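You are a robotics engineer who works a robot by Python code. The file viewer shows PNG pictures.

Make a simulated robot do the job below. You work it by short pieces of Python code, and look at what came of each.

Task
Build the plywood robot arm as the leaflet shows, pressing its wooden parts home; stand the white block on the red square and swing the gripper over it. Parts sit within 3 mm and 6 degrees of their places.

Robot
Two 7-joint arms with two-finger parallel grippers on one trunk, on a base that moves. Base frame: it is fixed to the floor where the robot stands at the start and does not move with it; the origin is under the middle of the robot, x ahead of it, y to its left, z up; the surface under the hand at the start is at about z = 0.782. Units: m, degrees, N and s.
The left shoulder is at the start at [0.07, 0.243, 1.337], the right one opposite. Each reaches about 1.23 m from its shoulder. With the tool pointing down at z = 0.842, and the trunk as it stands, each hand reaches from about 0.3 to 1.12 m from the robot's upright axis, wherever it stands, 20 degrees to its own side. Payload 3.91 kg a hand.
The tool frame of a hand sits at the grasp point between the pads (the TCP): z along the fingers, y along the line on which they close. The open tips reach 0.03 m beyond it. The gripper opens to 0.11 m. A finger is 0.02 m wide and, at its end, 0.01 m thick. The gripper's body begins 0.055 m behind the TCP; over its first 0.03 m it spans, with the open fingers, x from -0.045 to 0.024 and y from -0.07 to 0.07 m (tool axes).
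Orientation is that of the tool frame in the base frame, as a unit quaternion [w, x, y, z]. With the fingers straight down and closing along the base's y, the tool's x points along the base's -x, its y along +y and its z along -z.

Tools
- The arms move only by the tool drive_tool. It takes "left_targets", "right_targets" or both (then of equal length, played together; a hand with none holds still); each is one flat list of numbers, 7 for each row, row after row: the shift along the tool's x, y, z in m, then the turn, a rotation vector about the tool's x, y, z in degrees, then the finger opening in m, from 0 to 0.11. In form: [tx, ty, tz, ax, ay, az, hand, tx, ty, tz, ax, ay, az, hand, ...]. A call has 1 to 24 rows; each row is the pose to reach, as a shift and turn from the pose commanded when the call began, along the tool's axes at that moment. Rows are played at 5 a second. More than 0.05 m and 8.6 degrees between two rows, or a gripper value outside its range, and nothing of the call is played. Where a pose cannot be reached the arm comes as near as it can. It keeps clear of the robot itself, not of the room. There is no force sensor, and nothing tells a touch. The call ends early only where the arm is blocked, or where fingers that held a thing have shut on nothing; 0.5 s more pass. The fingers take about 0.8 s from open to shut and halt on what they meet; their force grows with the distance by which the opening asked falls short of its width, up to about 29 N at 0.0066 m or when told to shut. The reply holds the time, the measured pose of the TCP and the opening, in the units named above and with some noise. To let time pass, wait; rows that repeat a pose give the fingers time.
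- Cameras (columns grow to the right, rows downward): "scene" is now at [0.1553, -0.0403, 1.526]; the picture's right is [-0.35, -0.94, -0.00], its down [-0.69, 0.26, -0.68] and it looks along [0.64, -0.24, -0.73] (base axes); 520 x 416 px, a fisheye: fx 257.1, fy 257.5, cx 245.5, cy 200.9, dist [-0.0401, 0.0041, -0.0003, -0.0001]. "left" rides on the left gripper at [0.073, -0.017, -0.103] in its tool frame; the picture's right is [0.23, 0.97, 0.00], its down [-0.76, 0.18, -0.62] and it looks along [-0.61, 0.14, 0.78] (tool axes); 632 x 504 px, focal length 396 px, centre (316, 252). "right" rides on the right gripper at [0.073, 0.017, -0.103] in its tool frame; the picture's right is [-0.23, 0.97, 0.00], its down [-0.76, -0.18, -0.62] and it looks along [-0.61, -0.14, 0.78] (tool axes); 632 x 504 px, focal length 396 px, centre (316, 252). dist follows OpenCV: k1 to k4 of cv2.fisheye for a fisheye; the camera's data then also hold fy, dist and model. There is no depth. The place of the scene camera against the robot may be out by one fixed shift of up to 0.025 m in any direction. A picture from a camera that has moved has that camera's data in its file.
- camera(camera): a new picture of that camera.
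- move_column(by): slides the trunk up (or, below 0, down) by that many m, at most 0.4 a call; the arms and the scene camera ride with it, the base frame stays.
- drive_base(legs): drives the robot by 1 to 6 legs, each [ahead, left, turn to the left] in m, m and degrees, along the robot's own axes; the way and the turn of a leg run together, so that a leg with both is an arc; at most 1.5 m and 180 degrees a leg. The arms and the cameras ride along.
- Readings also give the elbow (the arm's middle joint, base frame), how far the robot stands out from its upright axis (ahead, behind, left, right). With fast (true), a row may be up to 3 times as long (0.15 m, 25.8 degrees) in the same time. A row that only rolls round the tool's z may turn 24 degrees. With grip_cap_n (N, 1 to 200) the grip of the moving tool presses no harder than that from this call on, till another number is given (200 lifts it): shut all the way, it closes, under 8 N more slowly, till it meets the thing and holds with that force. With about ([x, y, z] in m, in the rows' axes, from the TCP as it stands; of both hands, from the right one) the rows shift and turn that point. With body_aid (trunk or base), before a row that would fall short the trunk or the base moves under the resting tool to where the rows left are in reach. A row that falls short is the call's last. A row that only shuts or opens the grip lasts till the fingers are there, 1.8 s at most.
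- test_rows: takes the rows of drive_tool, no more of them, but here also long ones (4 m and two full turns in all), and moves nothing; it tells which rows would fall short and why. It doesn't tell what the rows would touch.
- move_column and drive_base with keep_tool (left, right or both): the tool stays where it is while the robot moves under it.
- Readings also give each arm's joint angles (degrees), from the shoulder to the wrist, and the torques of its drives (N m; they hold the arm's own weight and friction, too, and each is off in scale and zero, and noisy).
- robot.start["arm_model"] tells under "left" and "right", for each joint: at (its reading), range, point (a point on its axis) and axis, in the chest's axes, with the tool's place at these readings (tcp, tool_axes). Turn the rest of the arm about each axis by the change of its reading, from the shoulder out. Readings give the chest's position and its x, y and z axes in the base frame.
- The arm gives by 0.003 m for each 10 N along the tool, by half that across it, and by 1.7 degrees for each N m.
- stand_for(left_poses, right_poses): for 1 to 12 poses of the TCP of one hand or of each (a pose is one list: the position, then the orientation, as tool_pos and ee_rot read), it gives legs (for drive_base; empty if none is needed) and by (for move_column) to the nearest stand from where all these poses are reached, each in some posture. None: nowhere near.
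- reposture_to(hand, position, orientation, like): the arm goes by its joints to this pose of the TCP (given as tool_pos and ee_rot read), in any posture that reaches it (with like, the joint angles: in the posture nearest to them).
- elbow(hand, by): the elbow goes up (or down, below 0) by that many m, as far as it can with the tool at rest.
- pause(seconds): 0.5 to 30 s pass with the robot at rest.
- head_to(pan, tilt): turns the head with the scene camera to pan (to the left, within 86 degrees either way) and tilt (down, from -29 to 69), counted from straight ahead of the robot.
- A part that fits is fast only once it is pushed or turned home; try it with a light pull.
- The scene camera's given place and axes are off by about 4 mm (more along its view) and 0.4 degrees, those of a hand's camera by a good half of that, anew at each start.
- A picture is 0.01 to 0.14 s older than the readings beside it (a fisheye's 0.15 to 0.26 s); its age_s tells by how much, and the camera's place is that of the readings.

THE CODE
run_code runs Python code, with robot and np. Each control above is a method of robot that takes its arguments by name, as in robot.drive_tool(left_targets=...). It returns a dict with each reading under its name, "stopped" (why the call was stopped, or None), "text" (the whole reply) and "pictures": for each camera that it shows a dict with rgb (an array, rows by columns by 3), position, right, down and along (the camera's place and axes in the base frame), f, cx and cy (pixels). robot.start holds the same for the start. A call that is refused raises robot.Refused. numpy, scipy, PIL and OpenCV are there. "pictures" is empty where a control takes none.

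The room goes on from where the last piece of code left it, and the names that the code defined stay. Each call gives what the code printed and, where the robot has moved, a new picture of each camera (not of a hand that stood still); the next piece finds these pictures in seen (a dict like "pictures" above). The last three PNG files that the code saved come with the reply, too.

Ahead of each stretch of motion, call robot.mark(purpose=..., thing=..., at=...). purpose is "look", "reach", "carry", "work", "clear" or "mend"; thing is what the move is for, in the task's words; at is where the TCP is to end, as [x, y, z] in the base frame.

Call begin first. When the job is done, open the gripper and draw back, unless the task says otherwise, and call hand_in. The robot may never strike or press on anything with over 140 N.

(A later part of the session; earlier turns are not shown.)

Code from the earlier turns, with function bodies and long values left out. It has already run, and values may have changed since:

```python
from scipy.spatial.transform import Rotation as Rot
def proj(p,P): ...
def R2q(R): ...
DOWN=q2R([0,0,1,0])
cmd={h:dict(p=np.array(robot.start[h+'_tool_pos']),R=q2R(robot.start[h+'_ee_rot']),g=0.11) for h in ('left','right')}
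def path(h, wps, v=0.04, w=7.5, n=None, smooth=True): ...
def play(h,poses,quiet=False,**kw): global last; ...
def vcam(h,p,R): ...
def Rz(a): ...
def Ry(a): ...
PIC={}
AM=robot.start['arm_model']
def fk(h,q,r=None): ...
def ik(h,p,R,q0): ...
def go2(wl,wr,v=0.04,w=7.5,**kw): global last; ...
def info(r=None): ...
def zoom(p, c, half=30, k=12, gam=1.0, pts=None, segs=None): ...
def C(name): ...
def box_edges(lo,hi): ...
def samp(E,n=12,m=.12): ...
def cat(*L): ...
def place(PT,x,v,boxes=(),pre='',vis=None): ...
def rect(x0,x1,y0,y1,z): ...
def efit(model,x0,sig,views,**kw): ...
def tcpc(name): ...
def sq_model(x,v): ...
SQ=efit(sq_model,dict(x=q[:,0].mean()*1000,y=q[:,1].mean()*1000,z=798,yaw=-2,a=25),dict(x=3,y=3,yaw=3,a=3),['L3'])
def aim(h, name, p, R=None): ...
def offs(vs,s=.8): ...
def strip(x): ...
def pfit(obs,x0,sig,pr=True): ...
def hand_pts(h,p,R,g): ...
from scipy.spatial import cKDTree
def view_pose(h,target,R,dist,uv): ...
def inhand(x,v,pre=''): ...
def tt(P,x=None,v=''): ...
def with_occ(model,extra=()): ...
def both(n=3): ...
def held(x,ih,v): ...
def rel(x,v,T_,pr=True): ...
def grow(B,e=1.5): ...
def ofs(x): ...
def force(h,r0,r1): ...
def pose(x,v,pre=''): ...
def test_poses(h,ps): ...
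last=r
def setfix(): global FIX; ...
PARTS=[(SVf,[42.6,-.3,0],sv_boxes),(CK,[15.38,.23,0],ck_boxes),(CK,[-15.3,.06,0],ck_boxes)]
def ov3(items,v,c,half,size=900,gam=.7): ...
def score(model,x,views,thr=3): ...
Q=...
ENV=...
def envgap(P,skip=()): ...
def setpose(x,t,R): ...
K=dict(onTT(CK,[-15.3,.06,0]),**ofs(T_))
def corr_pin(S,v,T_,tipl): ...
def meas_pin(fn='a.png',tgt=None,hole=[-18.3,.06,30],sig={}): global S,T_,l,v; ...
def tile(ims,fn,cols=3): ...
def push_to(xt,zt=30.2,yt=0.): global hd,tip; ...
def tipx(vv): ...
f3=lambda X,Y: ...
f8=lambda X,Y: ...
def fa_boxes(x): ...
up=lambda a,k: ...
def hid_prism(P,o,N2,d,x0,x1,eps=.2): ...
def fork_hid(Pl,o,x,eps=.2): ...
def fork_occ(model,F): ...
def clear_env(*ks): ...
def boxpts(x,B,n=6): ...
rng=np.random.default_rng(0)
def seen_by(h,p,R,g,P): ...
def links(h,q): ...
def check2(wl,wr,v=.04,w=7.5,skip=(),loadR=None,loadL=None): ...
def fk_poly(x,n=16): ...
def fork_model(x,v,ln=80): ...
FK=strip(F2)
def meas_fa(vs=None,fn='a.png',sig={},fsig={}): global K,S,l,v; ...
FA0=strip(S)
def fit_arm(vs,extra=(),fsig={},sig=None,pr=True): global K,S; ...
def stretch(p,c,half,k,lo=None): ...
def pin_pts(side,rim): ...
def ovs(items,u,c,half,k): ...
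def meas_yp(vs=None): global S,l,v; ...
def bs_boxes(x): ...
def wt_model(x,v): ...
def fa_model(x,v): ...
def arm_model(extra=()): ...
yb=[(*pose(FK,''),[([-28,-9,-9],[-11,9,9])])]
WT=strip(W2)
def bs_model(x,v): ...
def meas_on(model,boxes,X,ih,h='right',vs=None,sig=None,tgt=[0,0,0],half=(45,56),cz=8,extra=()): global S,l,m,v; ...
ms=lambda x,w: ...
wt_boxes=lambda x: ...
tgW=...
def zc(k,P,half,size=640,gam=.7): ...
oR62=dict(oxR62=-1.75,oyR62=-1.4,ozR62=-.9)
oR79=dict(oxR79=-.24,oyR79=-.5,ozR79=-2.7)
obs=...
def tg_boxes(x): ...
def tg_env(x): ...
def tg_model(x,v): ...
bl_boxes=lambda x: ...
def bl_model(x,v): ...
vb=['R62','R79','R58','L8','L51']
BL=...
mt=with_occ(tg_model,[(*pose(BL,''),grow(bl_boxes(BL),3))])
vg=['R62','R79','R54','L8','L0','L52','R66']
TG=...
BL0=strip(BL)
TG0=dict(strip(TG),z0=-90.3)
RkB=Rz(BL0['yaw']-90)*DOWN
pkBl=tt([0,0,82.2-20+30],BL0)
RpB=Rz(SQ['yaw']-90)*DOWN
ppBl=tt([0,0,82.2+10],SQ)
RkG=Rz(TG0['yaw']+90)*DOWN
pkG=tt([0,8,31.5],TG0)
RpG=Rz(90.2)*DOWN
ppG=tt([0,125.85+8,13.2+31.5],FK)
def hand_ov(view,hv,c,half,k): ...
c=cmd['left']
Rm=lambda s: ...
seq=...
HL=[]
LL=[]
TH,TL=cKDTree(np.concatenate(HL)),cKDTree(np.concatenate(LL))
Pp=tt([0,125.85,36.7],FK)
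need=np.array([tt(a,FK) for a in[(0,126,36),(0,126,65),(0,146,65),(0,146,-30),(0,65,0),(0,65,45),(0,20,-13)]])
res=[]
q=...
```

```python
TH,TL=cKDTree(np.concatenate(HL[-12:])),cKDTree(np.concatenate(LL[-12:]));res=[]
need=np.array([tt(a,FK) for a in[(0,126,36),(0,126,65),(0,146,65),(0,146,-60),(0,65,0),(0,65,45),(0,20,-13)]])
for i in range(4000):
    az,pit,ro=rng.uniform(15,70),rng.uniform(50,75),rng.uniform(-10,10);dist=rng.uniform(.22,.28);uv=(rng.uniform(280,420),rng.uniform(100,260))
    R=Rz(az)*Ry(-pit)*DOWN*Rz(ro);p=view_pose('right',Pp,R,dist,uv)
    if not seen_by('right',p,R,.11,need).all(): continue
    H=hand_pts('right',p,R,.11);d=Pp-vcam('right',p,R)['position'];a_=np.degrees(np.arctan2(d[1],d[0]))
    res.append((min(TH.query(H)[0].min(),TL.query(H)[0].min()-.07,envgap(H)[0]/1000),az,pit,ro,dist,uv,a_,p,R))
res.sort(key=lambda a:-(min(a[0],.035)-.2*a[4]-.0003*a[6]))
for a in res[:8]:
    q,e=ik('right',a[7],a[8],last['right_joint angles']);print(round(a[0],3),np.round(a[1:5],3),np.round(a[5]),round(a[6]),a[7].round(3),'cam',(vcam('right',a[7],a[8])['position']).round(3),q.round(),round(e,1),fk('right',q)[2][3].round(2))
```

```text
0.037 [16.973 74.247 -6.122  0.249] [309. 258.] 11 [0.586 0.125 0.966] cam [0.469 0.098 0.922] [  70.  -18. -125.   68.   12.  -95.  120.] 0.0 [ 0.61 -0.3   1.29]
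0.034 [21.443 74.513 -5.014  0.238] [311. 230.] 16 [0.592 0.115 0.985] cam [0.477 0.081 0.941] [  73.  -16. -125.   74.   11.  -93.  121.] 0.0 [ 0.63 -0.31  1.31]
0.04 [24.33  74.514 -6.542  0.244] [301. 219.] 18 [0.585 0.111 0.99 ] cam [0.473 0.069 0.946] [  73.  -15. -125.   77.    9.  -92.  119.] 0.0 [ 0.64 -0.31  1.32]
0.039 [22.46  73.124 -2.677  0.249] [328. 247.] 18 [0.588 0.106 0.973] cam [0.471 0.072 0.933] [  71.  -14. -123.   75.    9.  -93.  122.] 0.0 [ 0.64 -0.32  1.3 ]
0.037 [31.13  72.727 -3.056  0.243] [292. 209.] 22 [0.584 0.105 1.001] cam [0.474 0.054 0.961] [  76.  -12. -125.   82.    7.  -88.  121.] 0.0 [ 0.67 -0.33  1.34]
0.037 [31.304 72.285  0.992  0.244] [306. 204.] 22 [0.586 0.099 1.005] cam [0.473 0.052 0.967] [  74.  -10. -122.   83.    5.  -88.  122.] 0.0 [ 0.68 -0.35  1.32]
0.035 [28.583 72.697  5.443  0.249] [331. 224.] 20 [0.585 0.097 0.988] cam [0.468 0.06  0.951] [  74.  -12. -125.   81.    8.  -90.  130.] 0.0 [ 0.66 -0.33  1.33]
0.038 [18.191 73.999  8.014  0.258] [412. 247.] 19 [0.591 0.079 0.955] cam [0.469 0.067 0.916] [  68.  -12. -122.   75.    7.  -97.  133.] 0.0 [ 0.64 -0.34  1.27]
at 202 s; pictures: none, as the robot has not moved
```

```python
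c=cmd['right'];p0=c['p']+[0,0,.0002];p2=p0+[-.006,-.012,.045]
robot.mark(purpose='clear',thing='brass weight',at=[float(a) for a in p2])
r=play('right',[(p0,c['R'],.04),(p0+[0,0,.009],c['R'],.042),(p0+[0,-.001,.028],c['R'],.05),(p2,c['R'],.06)])
yb+= [(*pose(FK,''),[([-8,52,22],[8,79,49]),([-14,-62,13.5],[14,-34,41])])]
l,v=both(4);m=fit_arm((l,v),yb);t,R=pose(K,'')
ms=lambda x,w:with_occ(wt_model,[(*pose(K,w),grow(fa_boxes(FA0),.6))])(x,w)
S=efit(ms,dict(setpose(WT,t+R.apply(tgW),R),**ofs(K)),dict(x=1,y=1,z=1,rx=1,ry=1),(l,v),rads=(2,1.5,1.2),thr=1.5);print(rel(S,v,K)[0]-tgW)
RQ=Rz(33)*Ry(-70)*DOWN;pQ=np.array([.585,.095,1.0]);RW_=Rz(33)*Ry(-50)*DOWN;pW_=np.array([.60,-.19,1.03])
c=cmd['left'];Rm=lambda s:c['R']*Rot.from_rotvec(s*(c['R'].inv()*RkB).as_rotvec())
wl=[((.63,.15,1.075),Rm(.3),.04),((.72,.145,1.095),Rm(.7),.055),((.825,.1,1.03),RkB,.06),(pkBl+[0,0,.075],RkB,.06),(pkBl+[0,0,.04],RkB,.06)]
wr=[((.66,-.13,1.085),Rz(10)*Ry(-15)*DOWN,.09),(pW_,RW_,.11)]
PL,PR=check2(wl,wr);test_poses('left',PL);test_poses('right',PR)
```

```text
right t 204.0 pos [ 0.6867 -0.044   1.0772] err mm [-0.1 -0.7 -0.9] rot err [-0.11  0.11 -0.34] grip 0.0595 stop None
views L86 R86 tcp by camera [0.6184 0.1466 1.0258] [ 0.6861 -0.0446  1.0756]
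yaw=0.20(0.06) rx=0.02(0.04) oxL86=1.86(0.15) oyL86=-2.65(0.12) ozL86=0.79(0.06) oxR86=0.14(0.14) oyR86=-1.19(0.14) ozR86=-3.79(0.31)
{'L86': (251, 0.19), 'R86': (236, 0.17)}
arm score [0.93, 0.94]
x=693.26(0.12) y=-31.24(0.11) z=996.71(0.14) rx=-0.05(0.38) ry=-0.01(0.42)
{'L86': (53, 0.2), 'R86': (80, 0.13)}
R86 rel mm [ -0.43 -47.94  13.36] rx ry yaw [-0.07  0.03 -0.  ]
[-0.4295  0.3924  0.1435]
0 L (28, 'wall') R (26, 'part8') hands 126 links 229 elb [0.   0.17 1.16] [ 0.78 -0.54  1.31] 0.0 
1 L (22, 'wall') R (28, 'part8') hands 134 links 225 elb [0.01 0.18 1.18] [ 0.78 -0.56  1.31] 0.0 
2 L (20, 'wall') R (31, 'part8') hands 144 links 225 elb [0.02 0.19 1.2 ] [ 0.79 -0.57  1.32] 0.0 
3 L (22, 'wall') R (34, 'part8') hands 157 links 227 elb [0.04 0.2  1.21] [ 0.79 -0.58  1.32] 0.0 
4 L (27, 'wall') R (43, 'part8') hands 171 links 234 elb [0.06 0.21 1.22] [ 0.8  -0.6   1.33] 0.0 
5 L (36, 'part4') R (48, 'part8') hands 177 links 237 elb [0.09 0.21 1.23] [ 0.8  -0.6   1.33] 0.0 
6 L (40, 'part4') R (51, 'part8') hands 182 links 241 elb [0.12 0.21 1.23] [ 0.8  -0.6   1.33] 0.0 
7 L (37, 'part4') R (55, 'part8') hands 182 links 249 elb [0.14 0.21 1.24] [ 0.8  -0.61  1.33] 0.0 
8 L (38, 'part4') R (60, 'part8') hands 186 links 258 elb [0.17 0.21 1.25] [ 0.8  -0.61  1.33] 0.0 
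9 L (31, 'part4') R (66, 'part8') hands 190 links 251 elb [0.21 0.2  1.25] [ 0.8  -0.61  1.33] 0.0 
10 L (30, 'part7') R (72, 'part8') hands 196 links 238 elb [0.24 0.19 1.25] [ 0.8  -0.61  1.32] 0.0 
11 L (44, 'part7') R (80, 'part8') hands 210 links 226 elb [0.28 0.18 1.26] [ 0.8  -0.62  1.32] 0.0 
12 L (63, 'part7') R (88, 'part8') hands 218 links 214 elb [0.32 0.16 1.26] [ 0.8  -0.62  1.32] 0.0 
13 L (59, 'part7') R (96, 'part8') hands 220 links 203 elb [0.33 0.14 1.25] [ 0.8  -0.62  1.32] 0.0 
14 L (56, 'part4') R (104, 'part8') hands 222 links 194 elb [0.34 0.13 1.24] [ 0.8  -0.62  1.32] 0.0 
15 L (41, 'block') R (113, 'part8') hands 229 links 188 elb [0.35 0.11 1.22] [ 0.8  -0.62  1.31] 0.0 
16 L (23, 'block') R (118, 'part8') hands 233 links 186 elb [0.35 0.1  1.22] [ 0.8  -0.62  1.31] 0.0 
[ 57.  24. -72.  62.  61. -79. -91.] [  71.   22. -115.  122.    9.  -89.  111.]
every row is in reach
every row is in reach
at 204 s; pictures: scene, right
```

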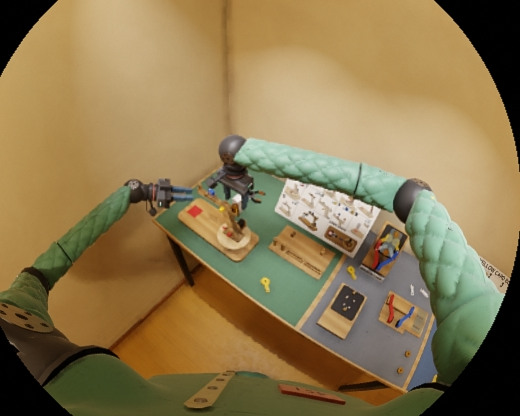

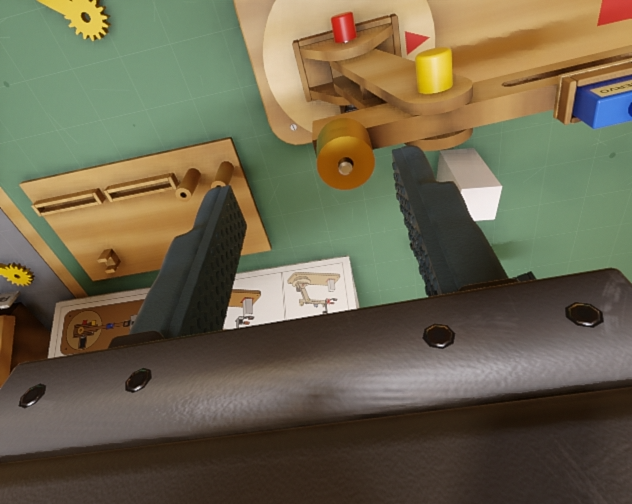

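```python
wl=[((.625,.132,1.08),Rm(.3),.04),((.72,.135,1.105),Rm(.7),.055),((.825,.1,1.035),RkB,.06),(pkBl+[0,0,.08],RkB,.06),(pkBl+[0,0,.045],RkB,.06)]
wr=[((.66,-.13,1.085),Rz(10)*Ry(-15)*DOWN,.09),(pW_,RW_,.11)]
robot.mark(purpose='reach',thing='white block',at=[float(a) for a in pkBl])
r=go2(wl,wr);info();l,v=both(4)
mbl=with_occ(bl_model);B1=efit(mbl,BL0,dict(x=3,y=3,z=2,yaw=.5),[l],rads=(10,5,2,1.2));print(inhand(B1,l)[0],score(mbl,B1,[l]))
q,e=ik('left',pkBl,RkB,last['left_joint angles']);print('link gap at the pick',envgap(links('left',q)[:-1]),fk('left',q)[2][3])
tile([ov3([(mbl,B1)],l,(316,170),150,900),PIC[v]['rgb']],'a.png')
```

```text
left t 207.8 pos [0.8402 0.0741 0.9237] err mm [ 2.2 -2.   4.1] rot err [ 0.01  0.16 -0.09] grip 0.0594 stop None
right t 207.8 pos [ 0.599  -0.1895  1.0309] err mm [-1.   0.5  0.9] rot err [ 0.13  0.33 -0.19] grip 0.1099 stop None
left [56.6, 26.2, -71.0, 66.0, 61.2, -80.3, -89.4] elbow [0.3444, 0.1116, 1.2211]
right [71.9, 21.2, -115.3, 122.7, 9.4, -91.3, 112.1] elbow [0.7997, -0.6145, 1.3146]
views L87 R87 tcp by camera [0.8403 0.0734 0.9244] [ 0.5966 -0.1896  1.0285]
x=837.83(0.06) y=75.11(0.14) z=783.08(0.33) yaw=-8.71(0.23)
{'L87': (98, 0.12)}
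[  1.1566  -2.7083 141.344 ] [1.0]
link gap at the pick (71, 'part7') [0.3567 0.0923 1.2008]
at 208 s; pictures: scene, right, left, a.png
```

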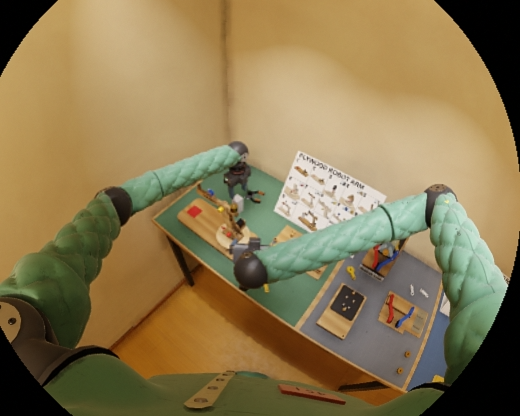

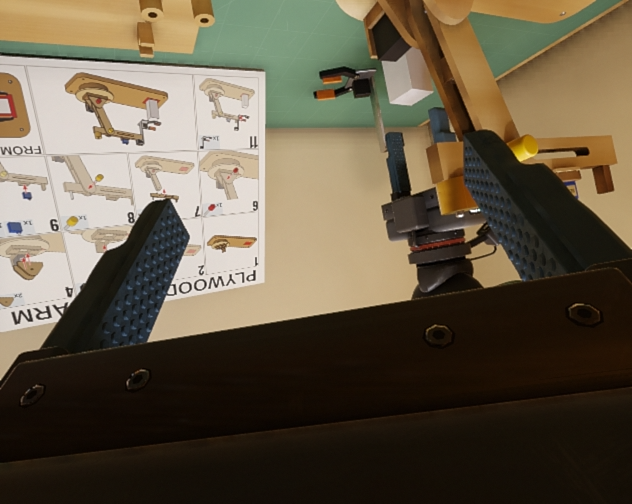

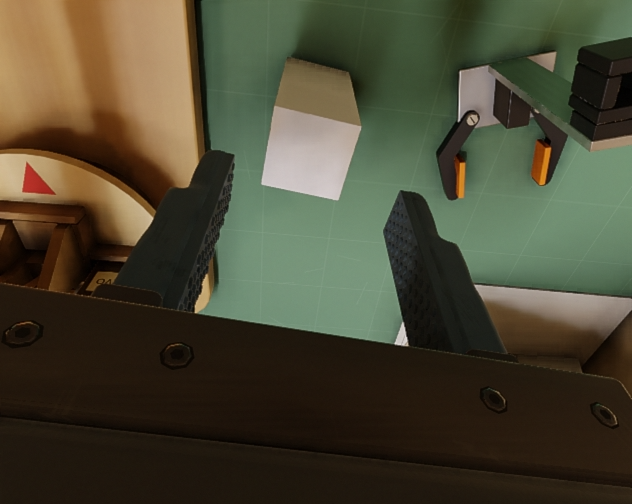

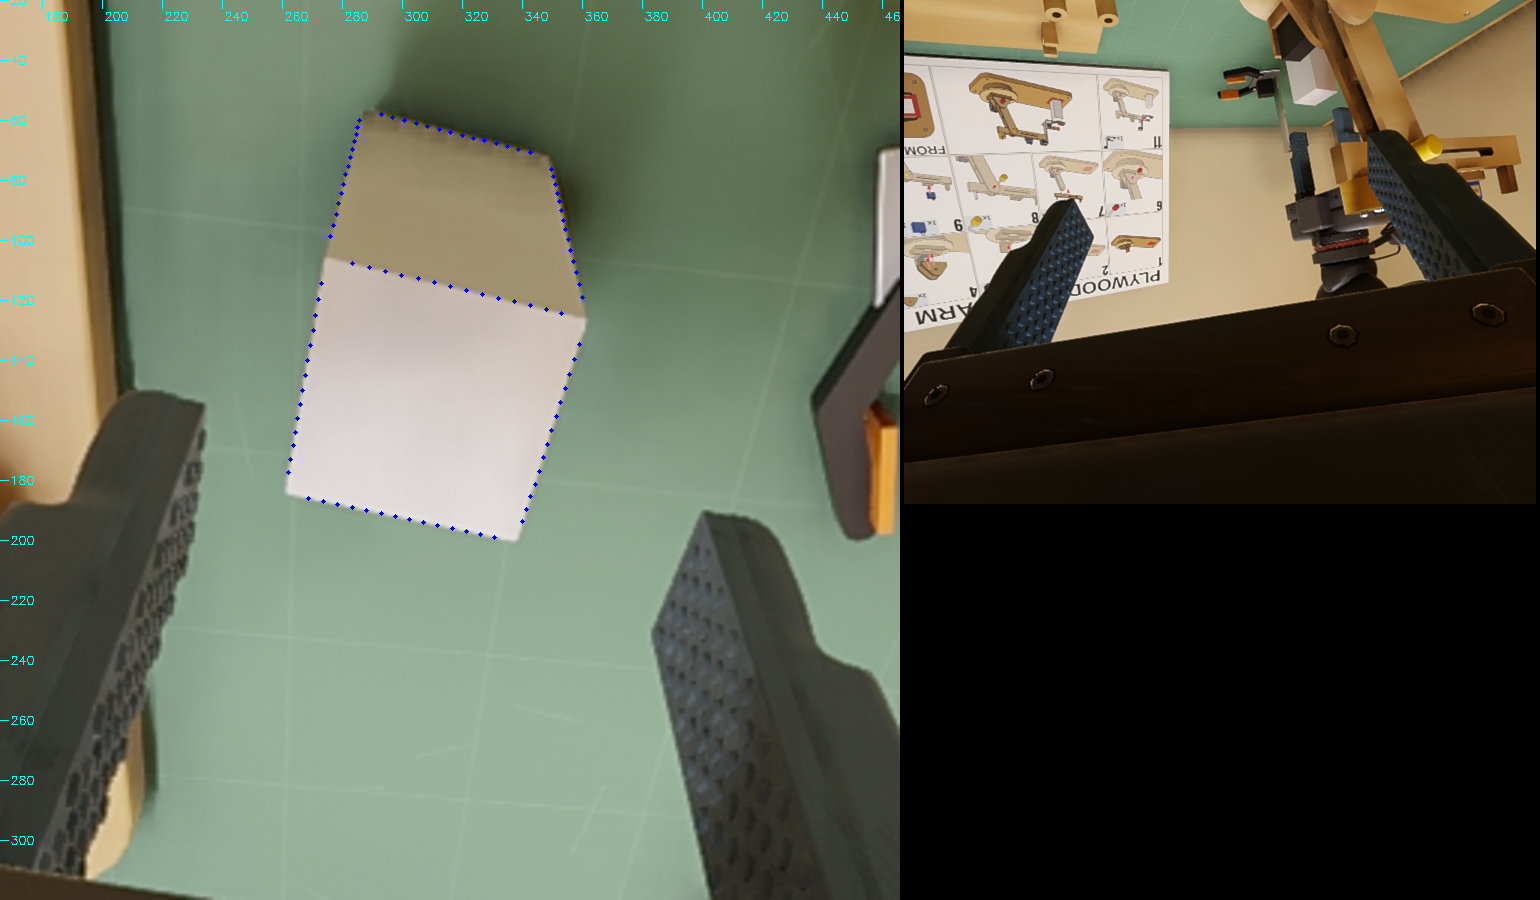

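```python
Rk=Rz(B1['yaw']-90)*DOWN;ihL=(np.array([-6,0,94.]),(Rz(-90)*DOWN).inv())
pk,Rk=aim('left',l,pose(B1,l)[0]/1000-Rk.apply(ihL[0]/1000),Rk);print(pk,pkBl)
r=play('left',path('left',[(pk+[0,0,.025],Rk,.054),(pk,Rk,.05)],n=5)+[(pk,Rk,0)]);info()
l,v=both(4);B2=efit(mbl,held(BL0,ihL,l),dict(x=3,y=3,z=2,yaw=.5,rx=.5,ry=.5),[l],rads=(8,4,2,1.2));ihL=inhand(B2,l);print(ihL[0],score(mbl,B2,[l]))
loadL=(ihL[1].apply(samp(box_edges(*bl_boxes(BL0)[0]),6,0)[0])+ihL[0])/1000
pfin=pose(SQ,'')[0]/1000-RpB.apply(ihL[0]/1000)+(cmd['left']['p']-tcpc(l)[0])*.7;ph=pfin+[0,0,.012]
wl=[(pk+[0,.002,.04],None,0),((.825,.215,.925),RpB,0),((.79,ph[1]+.003,.925),RpB,0),(ph+[.015,.002,.012],RpB,0),(ph,RpB,0)]
PL,PR=check2(wl,[(None,None,None)],v=.035,loadL=loadL,skip=('block',));test_poses('left',PL)
tile([ov3([(mbl,B2)],l,(316,170),150,900),PIC[v]['rgb']],'a.png')
```

```text
[0.8365 0.0837 0.8723] [0.838  0.0761 0.8746]
left t 210.2 pos [0.8379 0.0794 0.8747] err mm [ 1.4 -4.3  2.4] rot err [-0.27  0.01  0.08] grip 0.035 stop None
left [55.2, 24.6, -72.1, 60.9, 61.2, -76.3, -92.0] elbow [0.346, 0.0994, 1.2061]
right [72.0, 21.2, -115.2, 122.7, 9.5, -91.3, 112.0] elbow [0.8024, -0.6166, 1.3123]
views L88 R88 tcp by camera [0.8371 0.0809 0.8755] [ 0.5965 -0.1895  1.0285]
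x=835.88(0.10) y=75.31(0.14) z=780.95(0.26) yaw=-8.50(0.19) rx=0.29(0.11) ry=0.51(0.10)
{'L88': (114, 0.19)}
[-5.4299 -0.4783 94.5585] [0.92]
0 L (53, 'part5') R (118, 'part8') hands 238 links 184 elb [0.35 0.1  1.21] [ 0.8  -0.61  1.31] 0.0  load(12, 'table') o323
1 L (53, 'part4') R (118, 'part8') hands 246 links 198 elb [0.35 0.11 1.22] [ 0.8  -0.61  1.31] 0.0  load(36, 'table') o320
2 L (51, 'part4') R (118, 'part8') hands 268 links 217 elb [0.35 0.12 1.22] [ 0.8  -0.61  1.31] 0.0  load(39, 'board') o338
3 L (52, 'part4') R (118, 'part8') hands 292 links 235 elb [0.35 0.12 1.23] [ 0.8  -0.61  1.31] 0.0  load(40, 'board') o358
4 L (51, 'part4') R (118, 'part8') hands 317 links 250 elb [0.35 0.12 1.24] [ 0.8  -0.61  1.31] 0.0  load(40, 'board') o381
5 L (41, 'part4') R (118, 'part8') hands 331 links 267 elb [0.33 0.14 1.24] [ 0.8  -0.61  1.31] 0.0  load(34, 'board') o391
6 L (30, 'part4') R (118, 'part8') hands 327 links 284 elb [0.3  0.15 1.24] [ 0.8  -0.61  1.31] 0.0  load(30, 'board') o384
7 L (29, 'part4') R (118, 'part8') hands 316 links 294 elb [0.26 0.17 1.23] [ 0.8  -0.61  1.31] 0.0  load(25, 'board') o371
8 L (27, 'part4') R (118, 'part8') hands 309 links 301 elb [0.23 0.18 1.23] [ 0.8  -0.61  1.31] 0.0  load(19, 'board') o361
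9 L (25, 'part4') R (118, 'part8') hands 304 links 299 elb [0.22 0.19 1.23] [ 0.8  -0.61  1.31] 0.0  load(8, 'board') o360
[ 52.  41. -69.  70.  65. -76. -92.] [  72.   22. -115.  122.   10.  -90.  112.]
every row is in reach
at 210 s; pictures: scene, left, a.png
```

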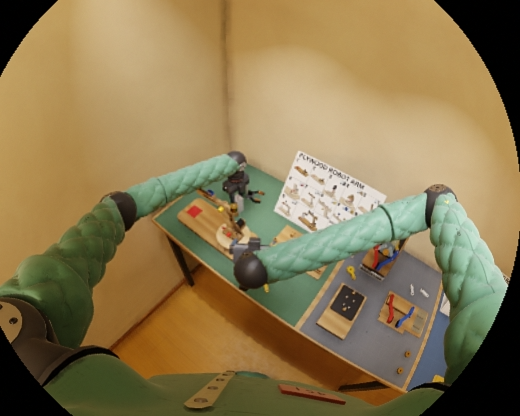

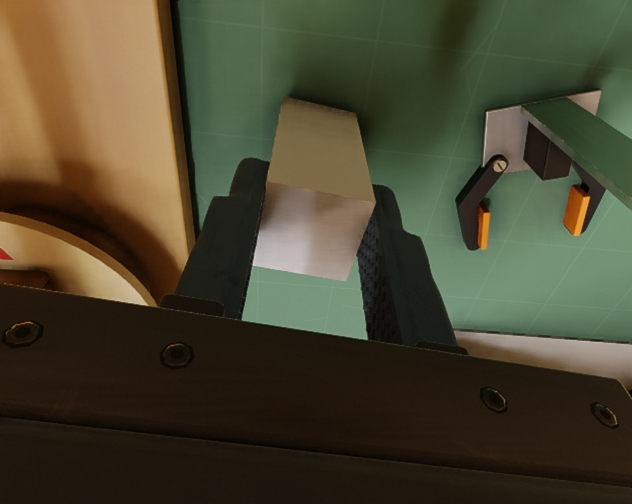

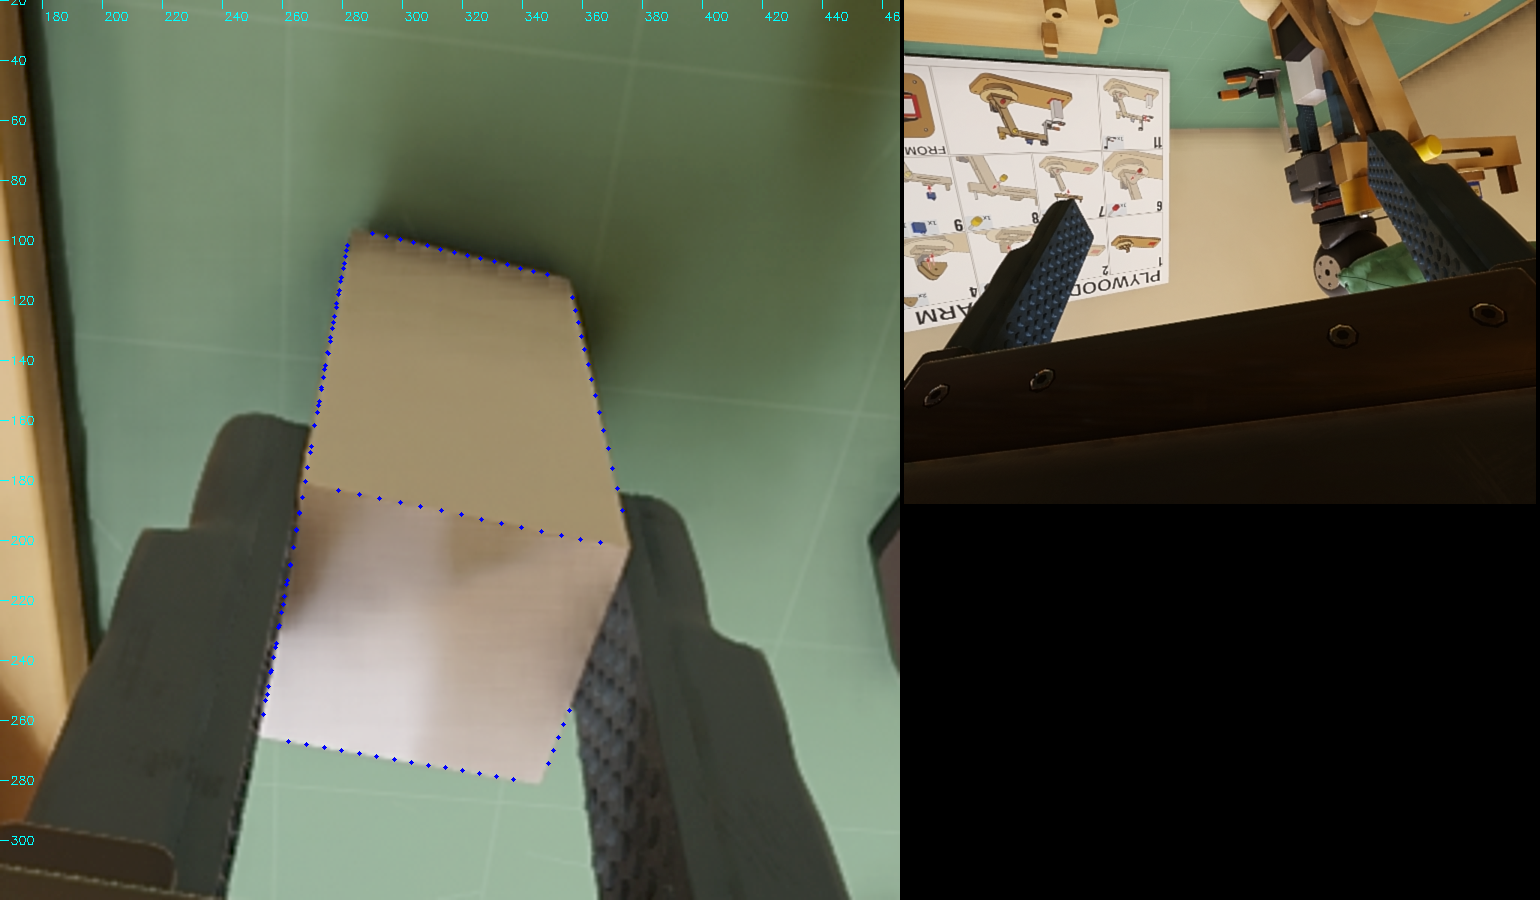

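```python
robot.mark(purpose='carry',thing='white block',at=[float(a) for a in pfin])
r=play('left',PL);rA=r;info();clear_env('block')
def meas_bl():
    global l,v,S,Q
    l,v=both(4);S=efit(mbl,held(BL0,ihL,l),dict(x=1,y=1,z=1,yaw=.3,rx=.3,ry=.3),[l],rads=(3,1.5,1.2),pr=False)
    mq=with_occ(sq_model,[(*pose(S,''),grow(bl_boxes(S),1))]);Q=efit(mq,SQ,dict(x=4,y=4,z=1.5,yaw=1),[l],rads=(10,5,2,1.2))
    rel(S,l,Q);print(score(mbl,S,[l]),score(mq,Q,[l]),inhand(S,l)[0]);tile([ov3([(mbl,S),(mq,Q)],l,(316,150),150,900),PIC[v]['rgb']],'a.png')
meas_bl()
```

```text
left t 212.7 pos [0.7004 0.2265 0.9066] err mm [ 0.9 -2.1  4.3] rot err [-0.16  0.   -0.06] grip 0.035 stop None
left [51.9, 41.9, -68.5, 72.4, 65.0, -76.3, -91.5] elbow [0.2105, 0.1847, 1.2318]
right [72.1, 21.4, -115.2, 122.8, 9.5, -91.0, 112.0] elbow [0.8044, -0.6169, 1.313]
views L89 R89 tcp by camera [0.7    0.2257 0.9061] [ 0.597  -0.1895  1.0285]
x=698.44(0.11) y=217.91(0.24) z=799.39(0.82) yaw=-1.32(0.32)
{'L89': (34, 0.09)}
L89 rel mm [ 1.38  1.95 11.86] rx ry yaw [ 0.38  0.26 -0.12]
[0.85] [1.0] [-5.4776 -0.2871 94.8624]
at 213 s; pictures: scene, left, a.png
```

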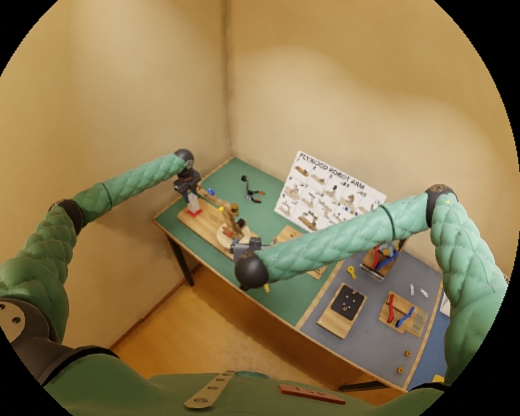

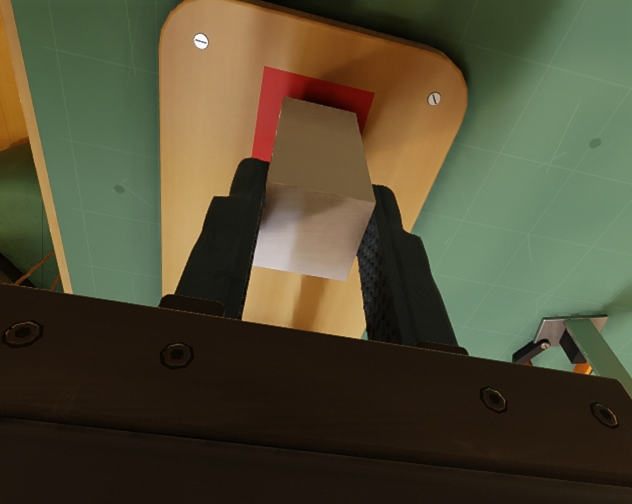

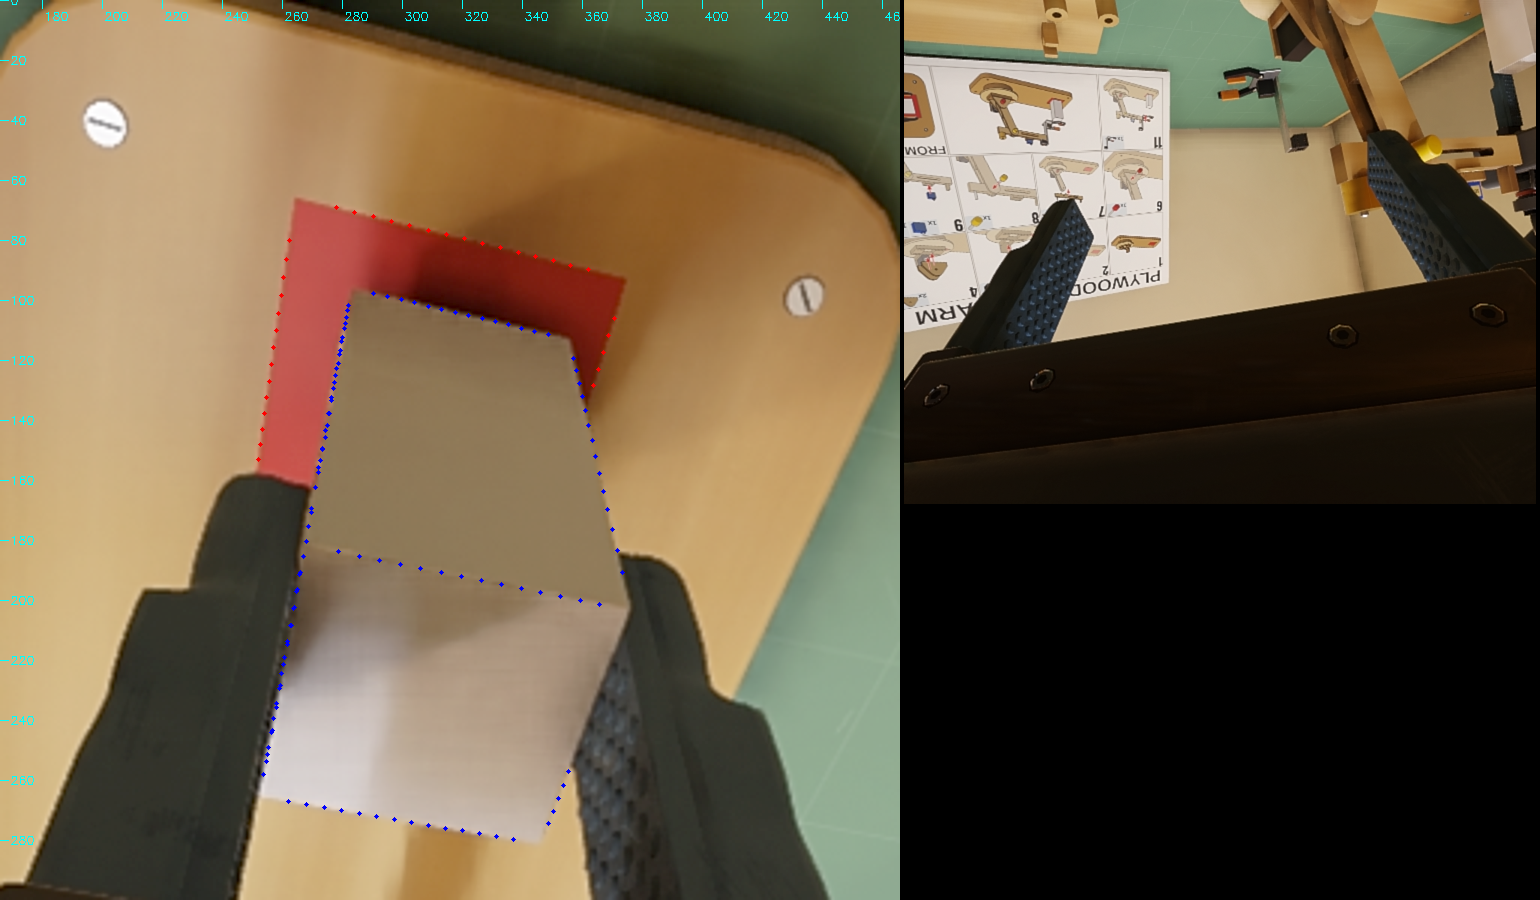

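```python
rq=lambda x,u:place(samp(rect(-x['a'],x['a'],-x['b'],x['b'],0),15),x,u)
efit(with_occ(rq),dict(SQ,b=28),dict(a=1,b=2,yaw=.5,**offs(['R51','R72'],2)),['R51','R72'],rads=(6,3,1.5))
r=play('left',[(cmd['left']['p']+np.array(d)/1000,cmd['left']['R'],0) for d in([-.8,-1.1,-4],[-1.2,-1.6,-8],[-1.2,-1.6,-10])]);force('left',rA,r)
meas_bl()
```

```text
a=28.10(0.22) b=28.04(0.27) yaw=-1.25(0.36) oxR51=-0.34(0.88) oyR51=-0.56(1.52) ozR51=-0.81(0.92) oxR72=-0.29(0.95) oyR72=-2.17(1.18) ozR72=-2.01(1.38)
{'R51': (60, 0.06), 'R72': (22, 0.07)}
left t 213.5 pos [0.6998 0.2248 0.8946] err mm [ 1.5 -2.2  2.3] rot err [-0.16  0.16 -0.14] grip 0.035 stop None
dtorque [-0.85  1.64  0.16  1.34 -0.21  0.01  0.09] push N [-0.1  0.4  0.5]
views L90 R90 tcp by camera [0.6996 0.2246 0.8939] [ 0.5964 -0.1893  1.0289]
x=698.29(0.11) y=218.13(0.20) z=798.13(0.66) yaw=-1.17(0.32)
{'L90': (33, 0.07)}
L90 rel mm [1.   0.55 0.99] rx ry yaw [ 0.37  0.38 -0.23]
[0.85] [1.0] [-5.5034 -0.3019 94.849 ]
at 214 s; pictures: scene, left, a.png
```

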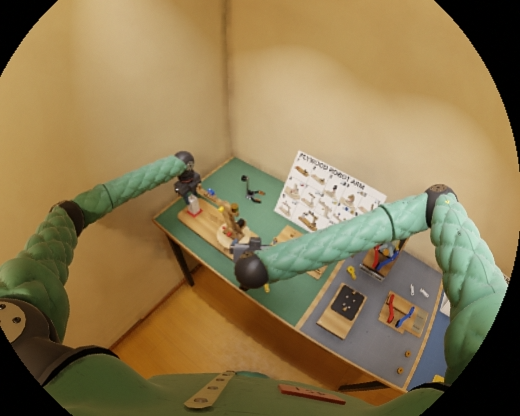

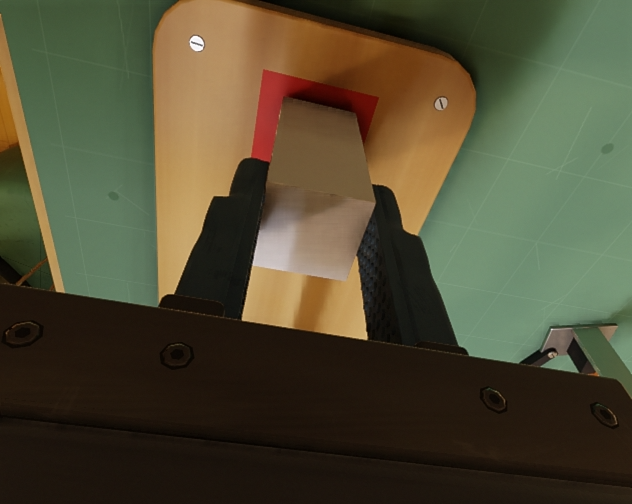

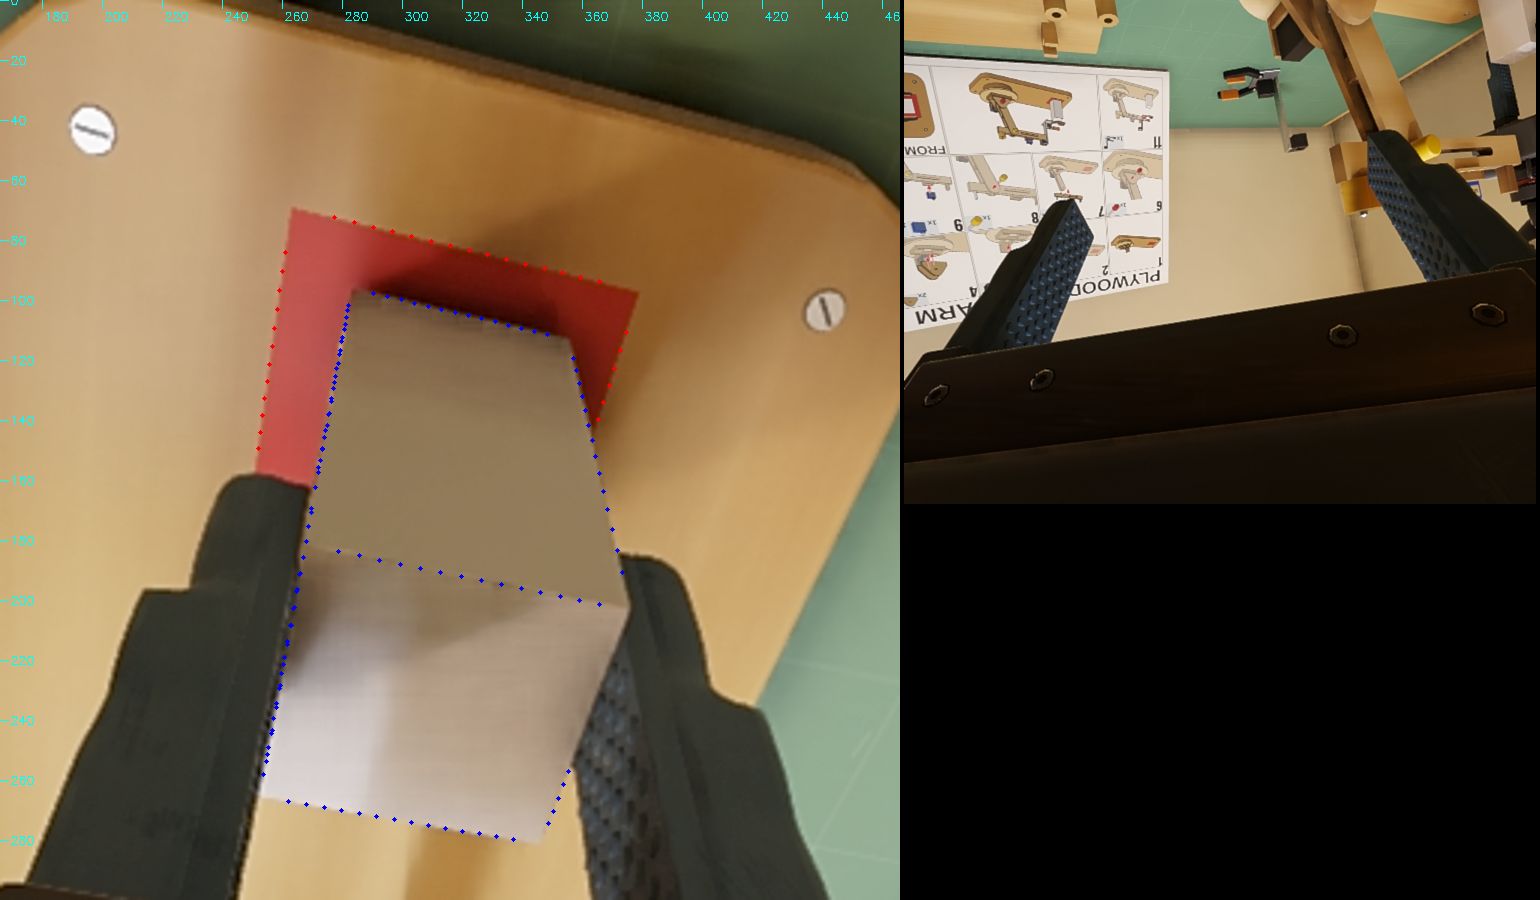

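```python
rA=r
r=play('left',[(cmd['left']['p']+np.array(d)/1000,cmd['left']['R'],0) for d in([-.7,-.4,-.7],[-.7,-.4,-1.9])]);force('left',rA,r)
meas_bl()
```

```text
left t 214.2 pos [0.6998 0.2238 0.8947] err mm [ 2.2 -2.8  4.3] rot err [-0.16  0.   -0.06] grip 0.035 stop None
dtorque [-0.36  0.21 -0.61 -0.37  0.   -0.17 -0.13] push N [-0.9  0.  -0.5]
views L91 R91 tcp by camera [0.6988 0.2245 0.8934] [ 0.5983 -0.1889  1.0297]
x=698.67(0.11) y=218.75(0.19) z=798.57(0.63) yaw=-1.27(0.32)
{'L91': (34, 0.05)}
L91 rel mm [-0.15 -0.06 -0.07] rx ry yaw [ 0.45  0.34 -0.17]
[0.85] [1.0] [-5.5235 -0.3034 94.8757]
at 214 s; pictures: scene, a.png
```

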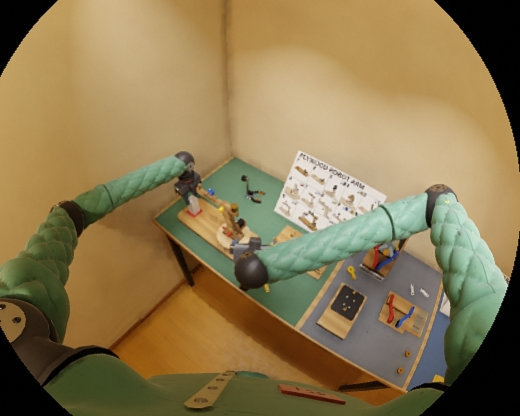

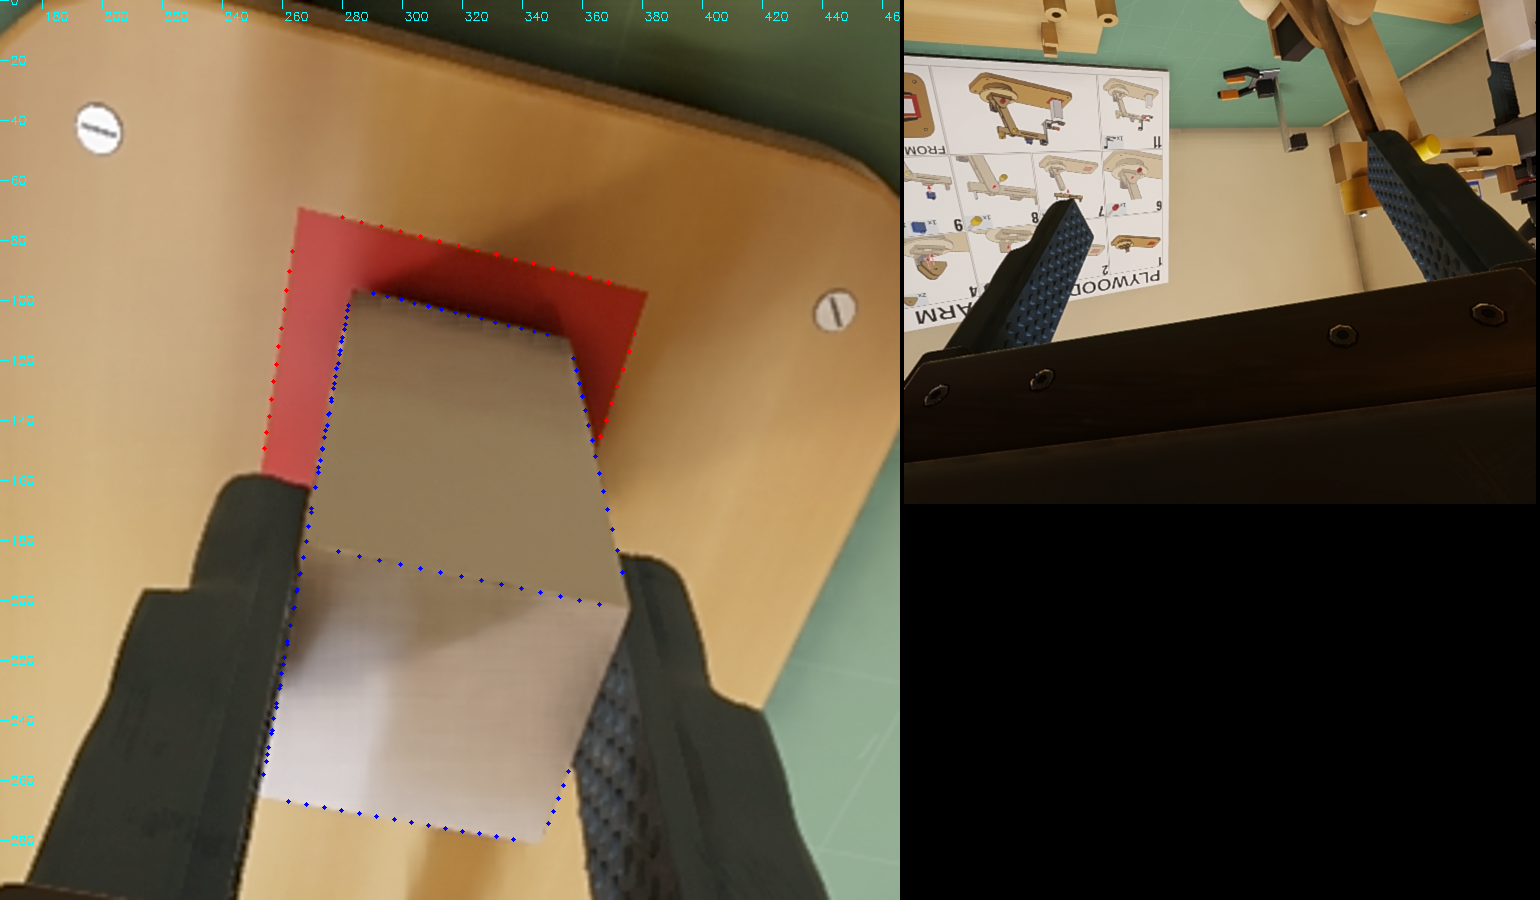

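```python
c=cmd['left'];p0=c['p']-[0,0,.0003];p2=p0+[.002,.003,.045]
robot.mark(purpose='clear',thing='white block',at=[float(a) for a in p2])
r=play('left',[(p0,c['R'],.052),(p0+[0,0,.009],c['R'],.054),(p0+[0,.002,.03],c['R'],.054),(p2,c['R'],.054)])
l,v=both(4);BLf=dict(BL0,x=SQ['x'],y=SQ['y'],z=SQ['z'],yaw=SQ['yaw']);ENV['block']=(*pose(BLf,''),bl_boxes(BLf))
S=efit(mbl,strip(S),dict(x=2,y=2,z=2,yaw=1,rx=.5,ry=.5),[l],rads=(6,3,1.5,1.2));mq=with_occ(sq_model,[(*pose(S,''),grow(bl_boxes(S),1))]);Q=efit(mq,Q,dict(x=4,y=4,z=1.5,yaw=1),[l],rads=(6,3,2,1.2));rel(S,l,Q)
G1=efit(with_occ(tg_model),TG0,dict(yaw=.5,**offs(['L87'],2)),['L87'],rads=(6,3,1.5,1.2))
tile([ov3([(mbl,S),(mq,Q)],l,(316,130),112,900),ov3([(tg_model,G1)],'L87',(540,120),112,900)],'a.png')
dL=np.array([-.0015,.002,-.003])
wl=[((.80,.22,.955),None,.045),((.9,.15,.975),RkG,.04),(pkG+dL+[-.004,.003,.058],RkG,.04),(pkG+dL+[0,0,.036],RkG,.04)]
PL,PR=check2(wl,[(None,None,None)],v=.04);test_poses('left',PL+[(pkG+dL,RkG,.04)])
```

```text
left t 216.0 pos [0.7    0.227  0.9381] err mm [ 0.4 -2.6  3. ] rot err [-0.24  0.08 -0.06] grip 0.0549 stop None
views L92 R92 tcp by camera [0.6995 0.2264 0.9386] [ 0.5983 -0.1889  1.0297]
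x=697.47(0.22) y=217.22(0.16) z=800.10(0.36) yaw=-1.32(0.29) rx=0.14(0.11) ry=-0.18(0.17)
{'L92': (98, 0.1)}
x=697.41(0.11) y=217.24(0.23) z=799.70(0.85) yaw=-1.28(0.33)
{'L92': (37, 0.07)}
L92 rel mm [ 0.06 -0.02  0.4 ] rx ry yaw [ 0.14 -0.18 -0.05]
yaw=196.22(0.11) oxL87=-0.53(0.27) oyL87=-1.22(0.12) ozL87=1.52(0.37)
{'L87': (166, 0.21)}
0 L (25, 'part4') R (118, 'part8') hands 307 links 304 elb [0.23 0.19 1.24] [ 0.8  -0.61  1.32] 0.0 
1 L (23, 'part4') R (118, 'part8') hands 312 links 296 elb [0.27 0.17 1.24] [ 0.8  -0.61  1.32] 0.0 
2 L (28, 'part4') R (118, 'part8') hands 322 links 286 elb [0.31 0.16 1.25] [ 0.8  -0.61  1.32] 0.0 
3 L (53, 'part4') R (118, 'part8') hands 318 links 269 elb [0.34 0.14 1.25] [ 0.8  -0.61  1.32] 0.0 
4 L (77, 'toygrip') R (118, 'part8') hands 315 links 250 elb [0.37 0.12 1.25] [ 0.8  -0.61  1.32] 0.0 
5 L (60, 'toygrip') R (118, 'part8') hands 319 links 230 elb [0.4  0.1  1.25] [ 0.8  -0.61  1.32] 0.0 
6 L (49, 'toygrip') R (118, 'part8') hands 328 links 208 elb [0.43 0.07 1.26] [ 0.8  -0.61  1.32] 0.0 
7 L (35, 'toygrip') R (118, 'part8') hands 336 links 179 elb [0.46 0.03 1.26] [ 0.8  -0.61  1.32] 0.0 
8 L (18, 'toygrip') R (118, 'part8') hands 338 links 165 elb [0.47 0.02 1.26] [ 0.8  -0.61  1.32] 0.0 
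[ 64.  10. -68.  32.  62. -77. -82.] [  72.   22. -115.  122.    9.  -89.  112.]
every row is in reach
at 216 s; pictures: scene, left, a.png
```

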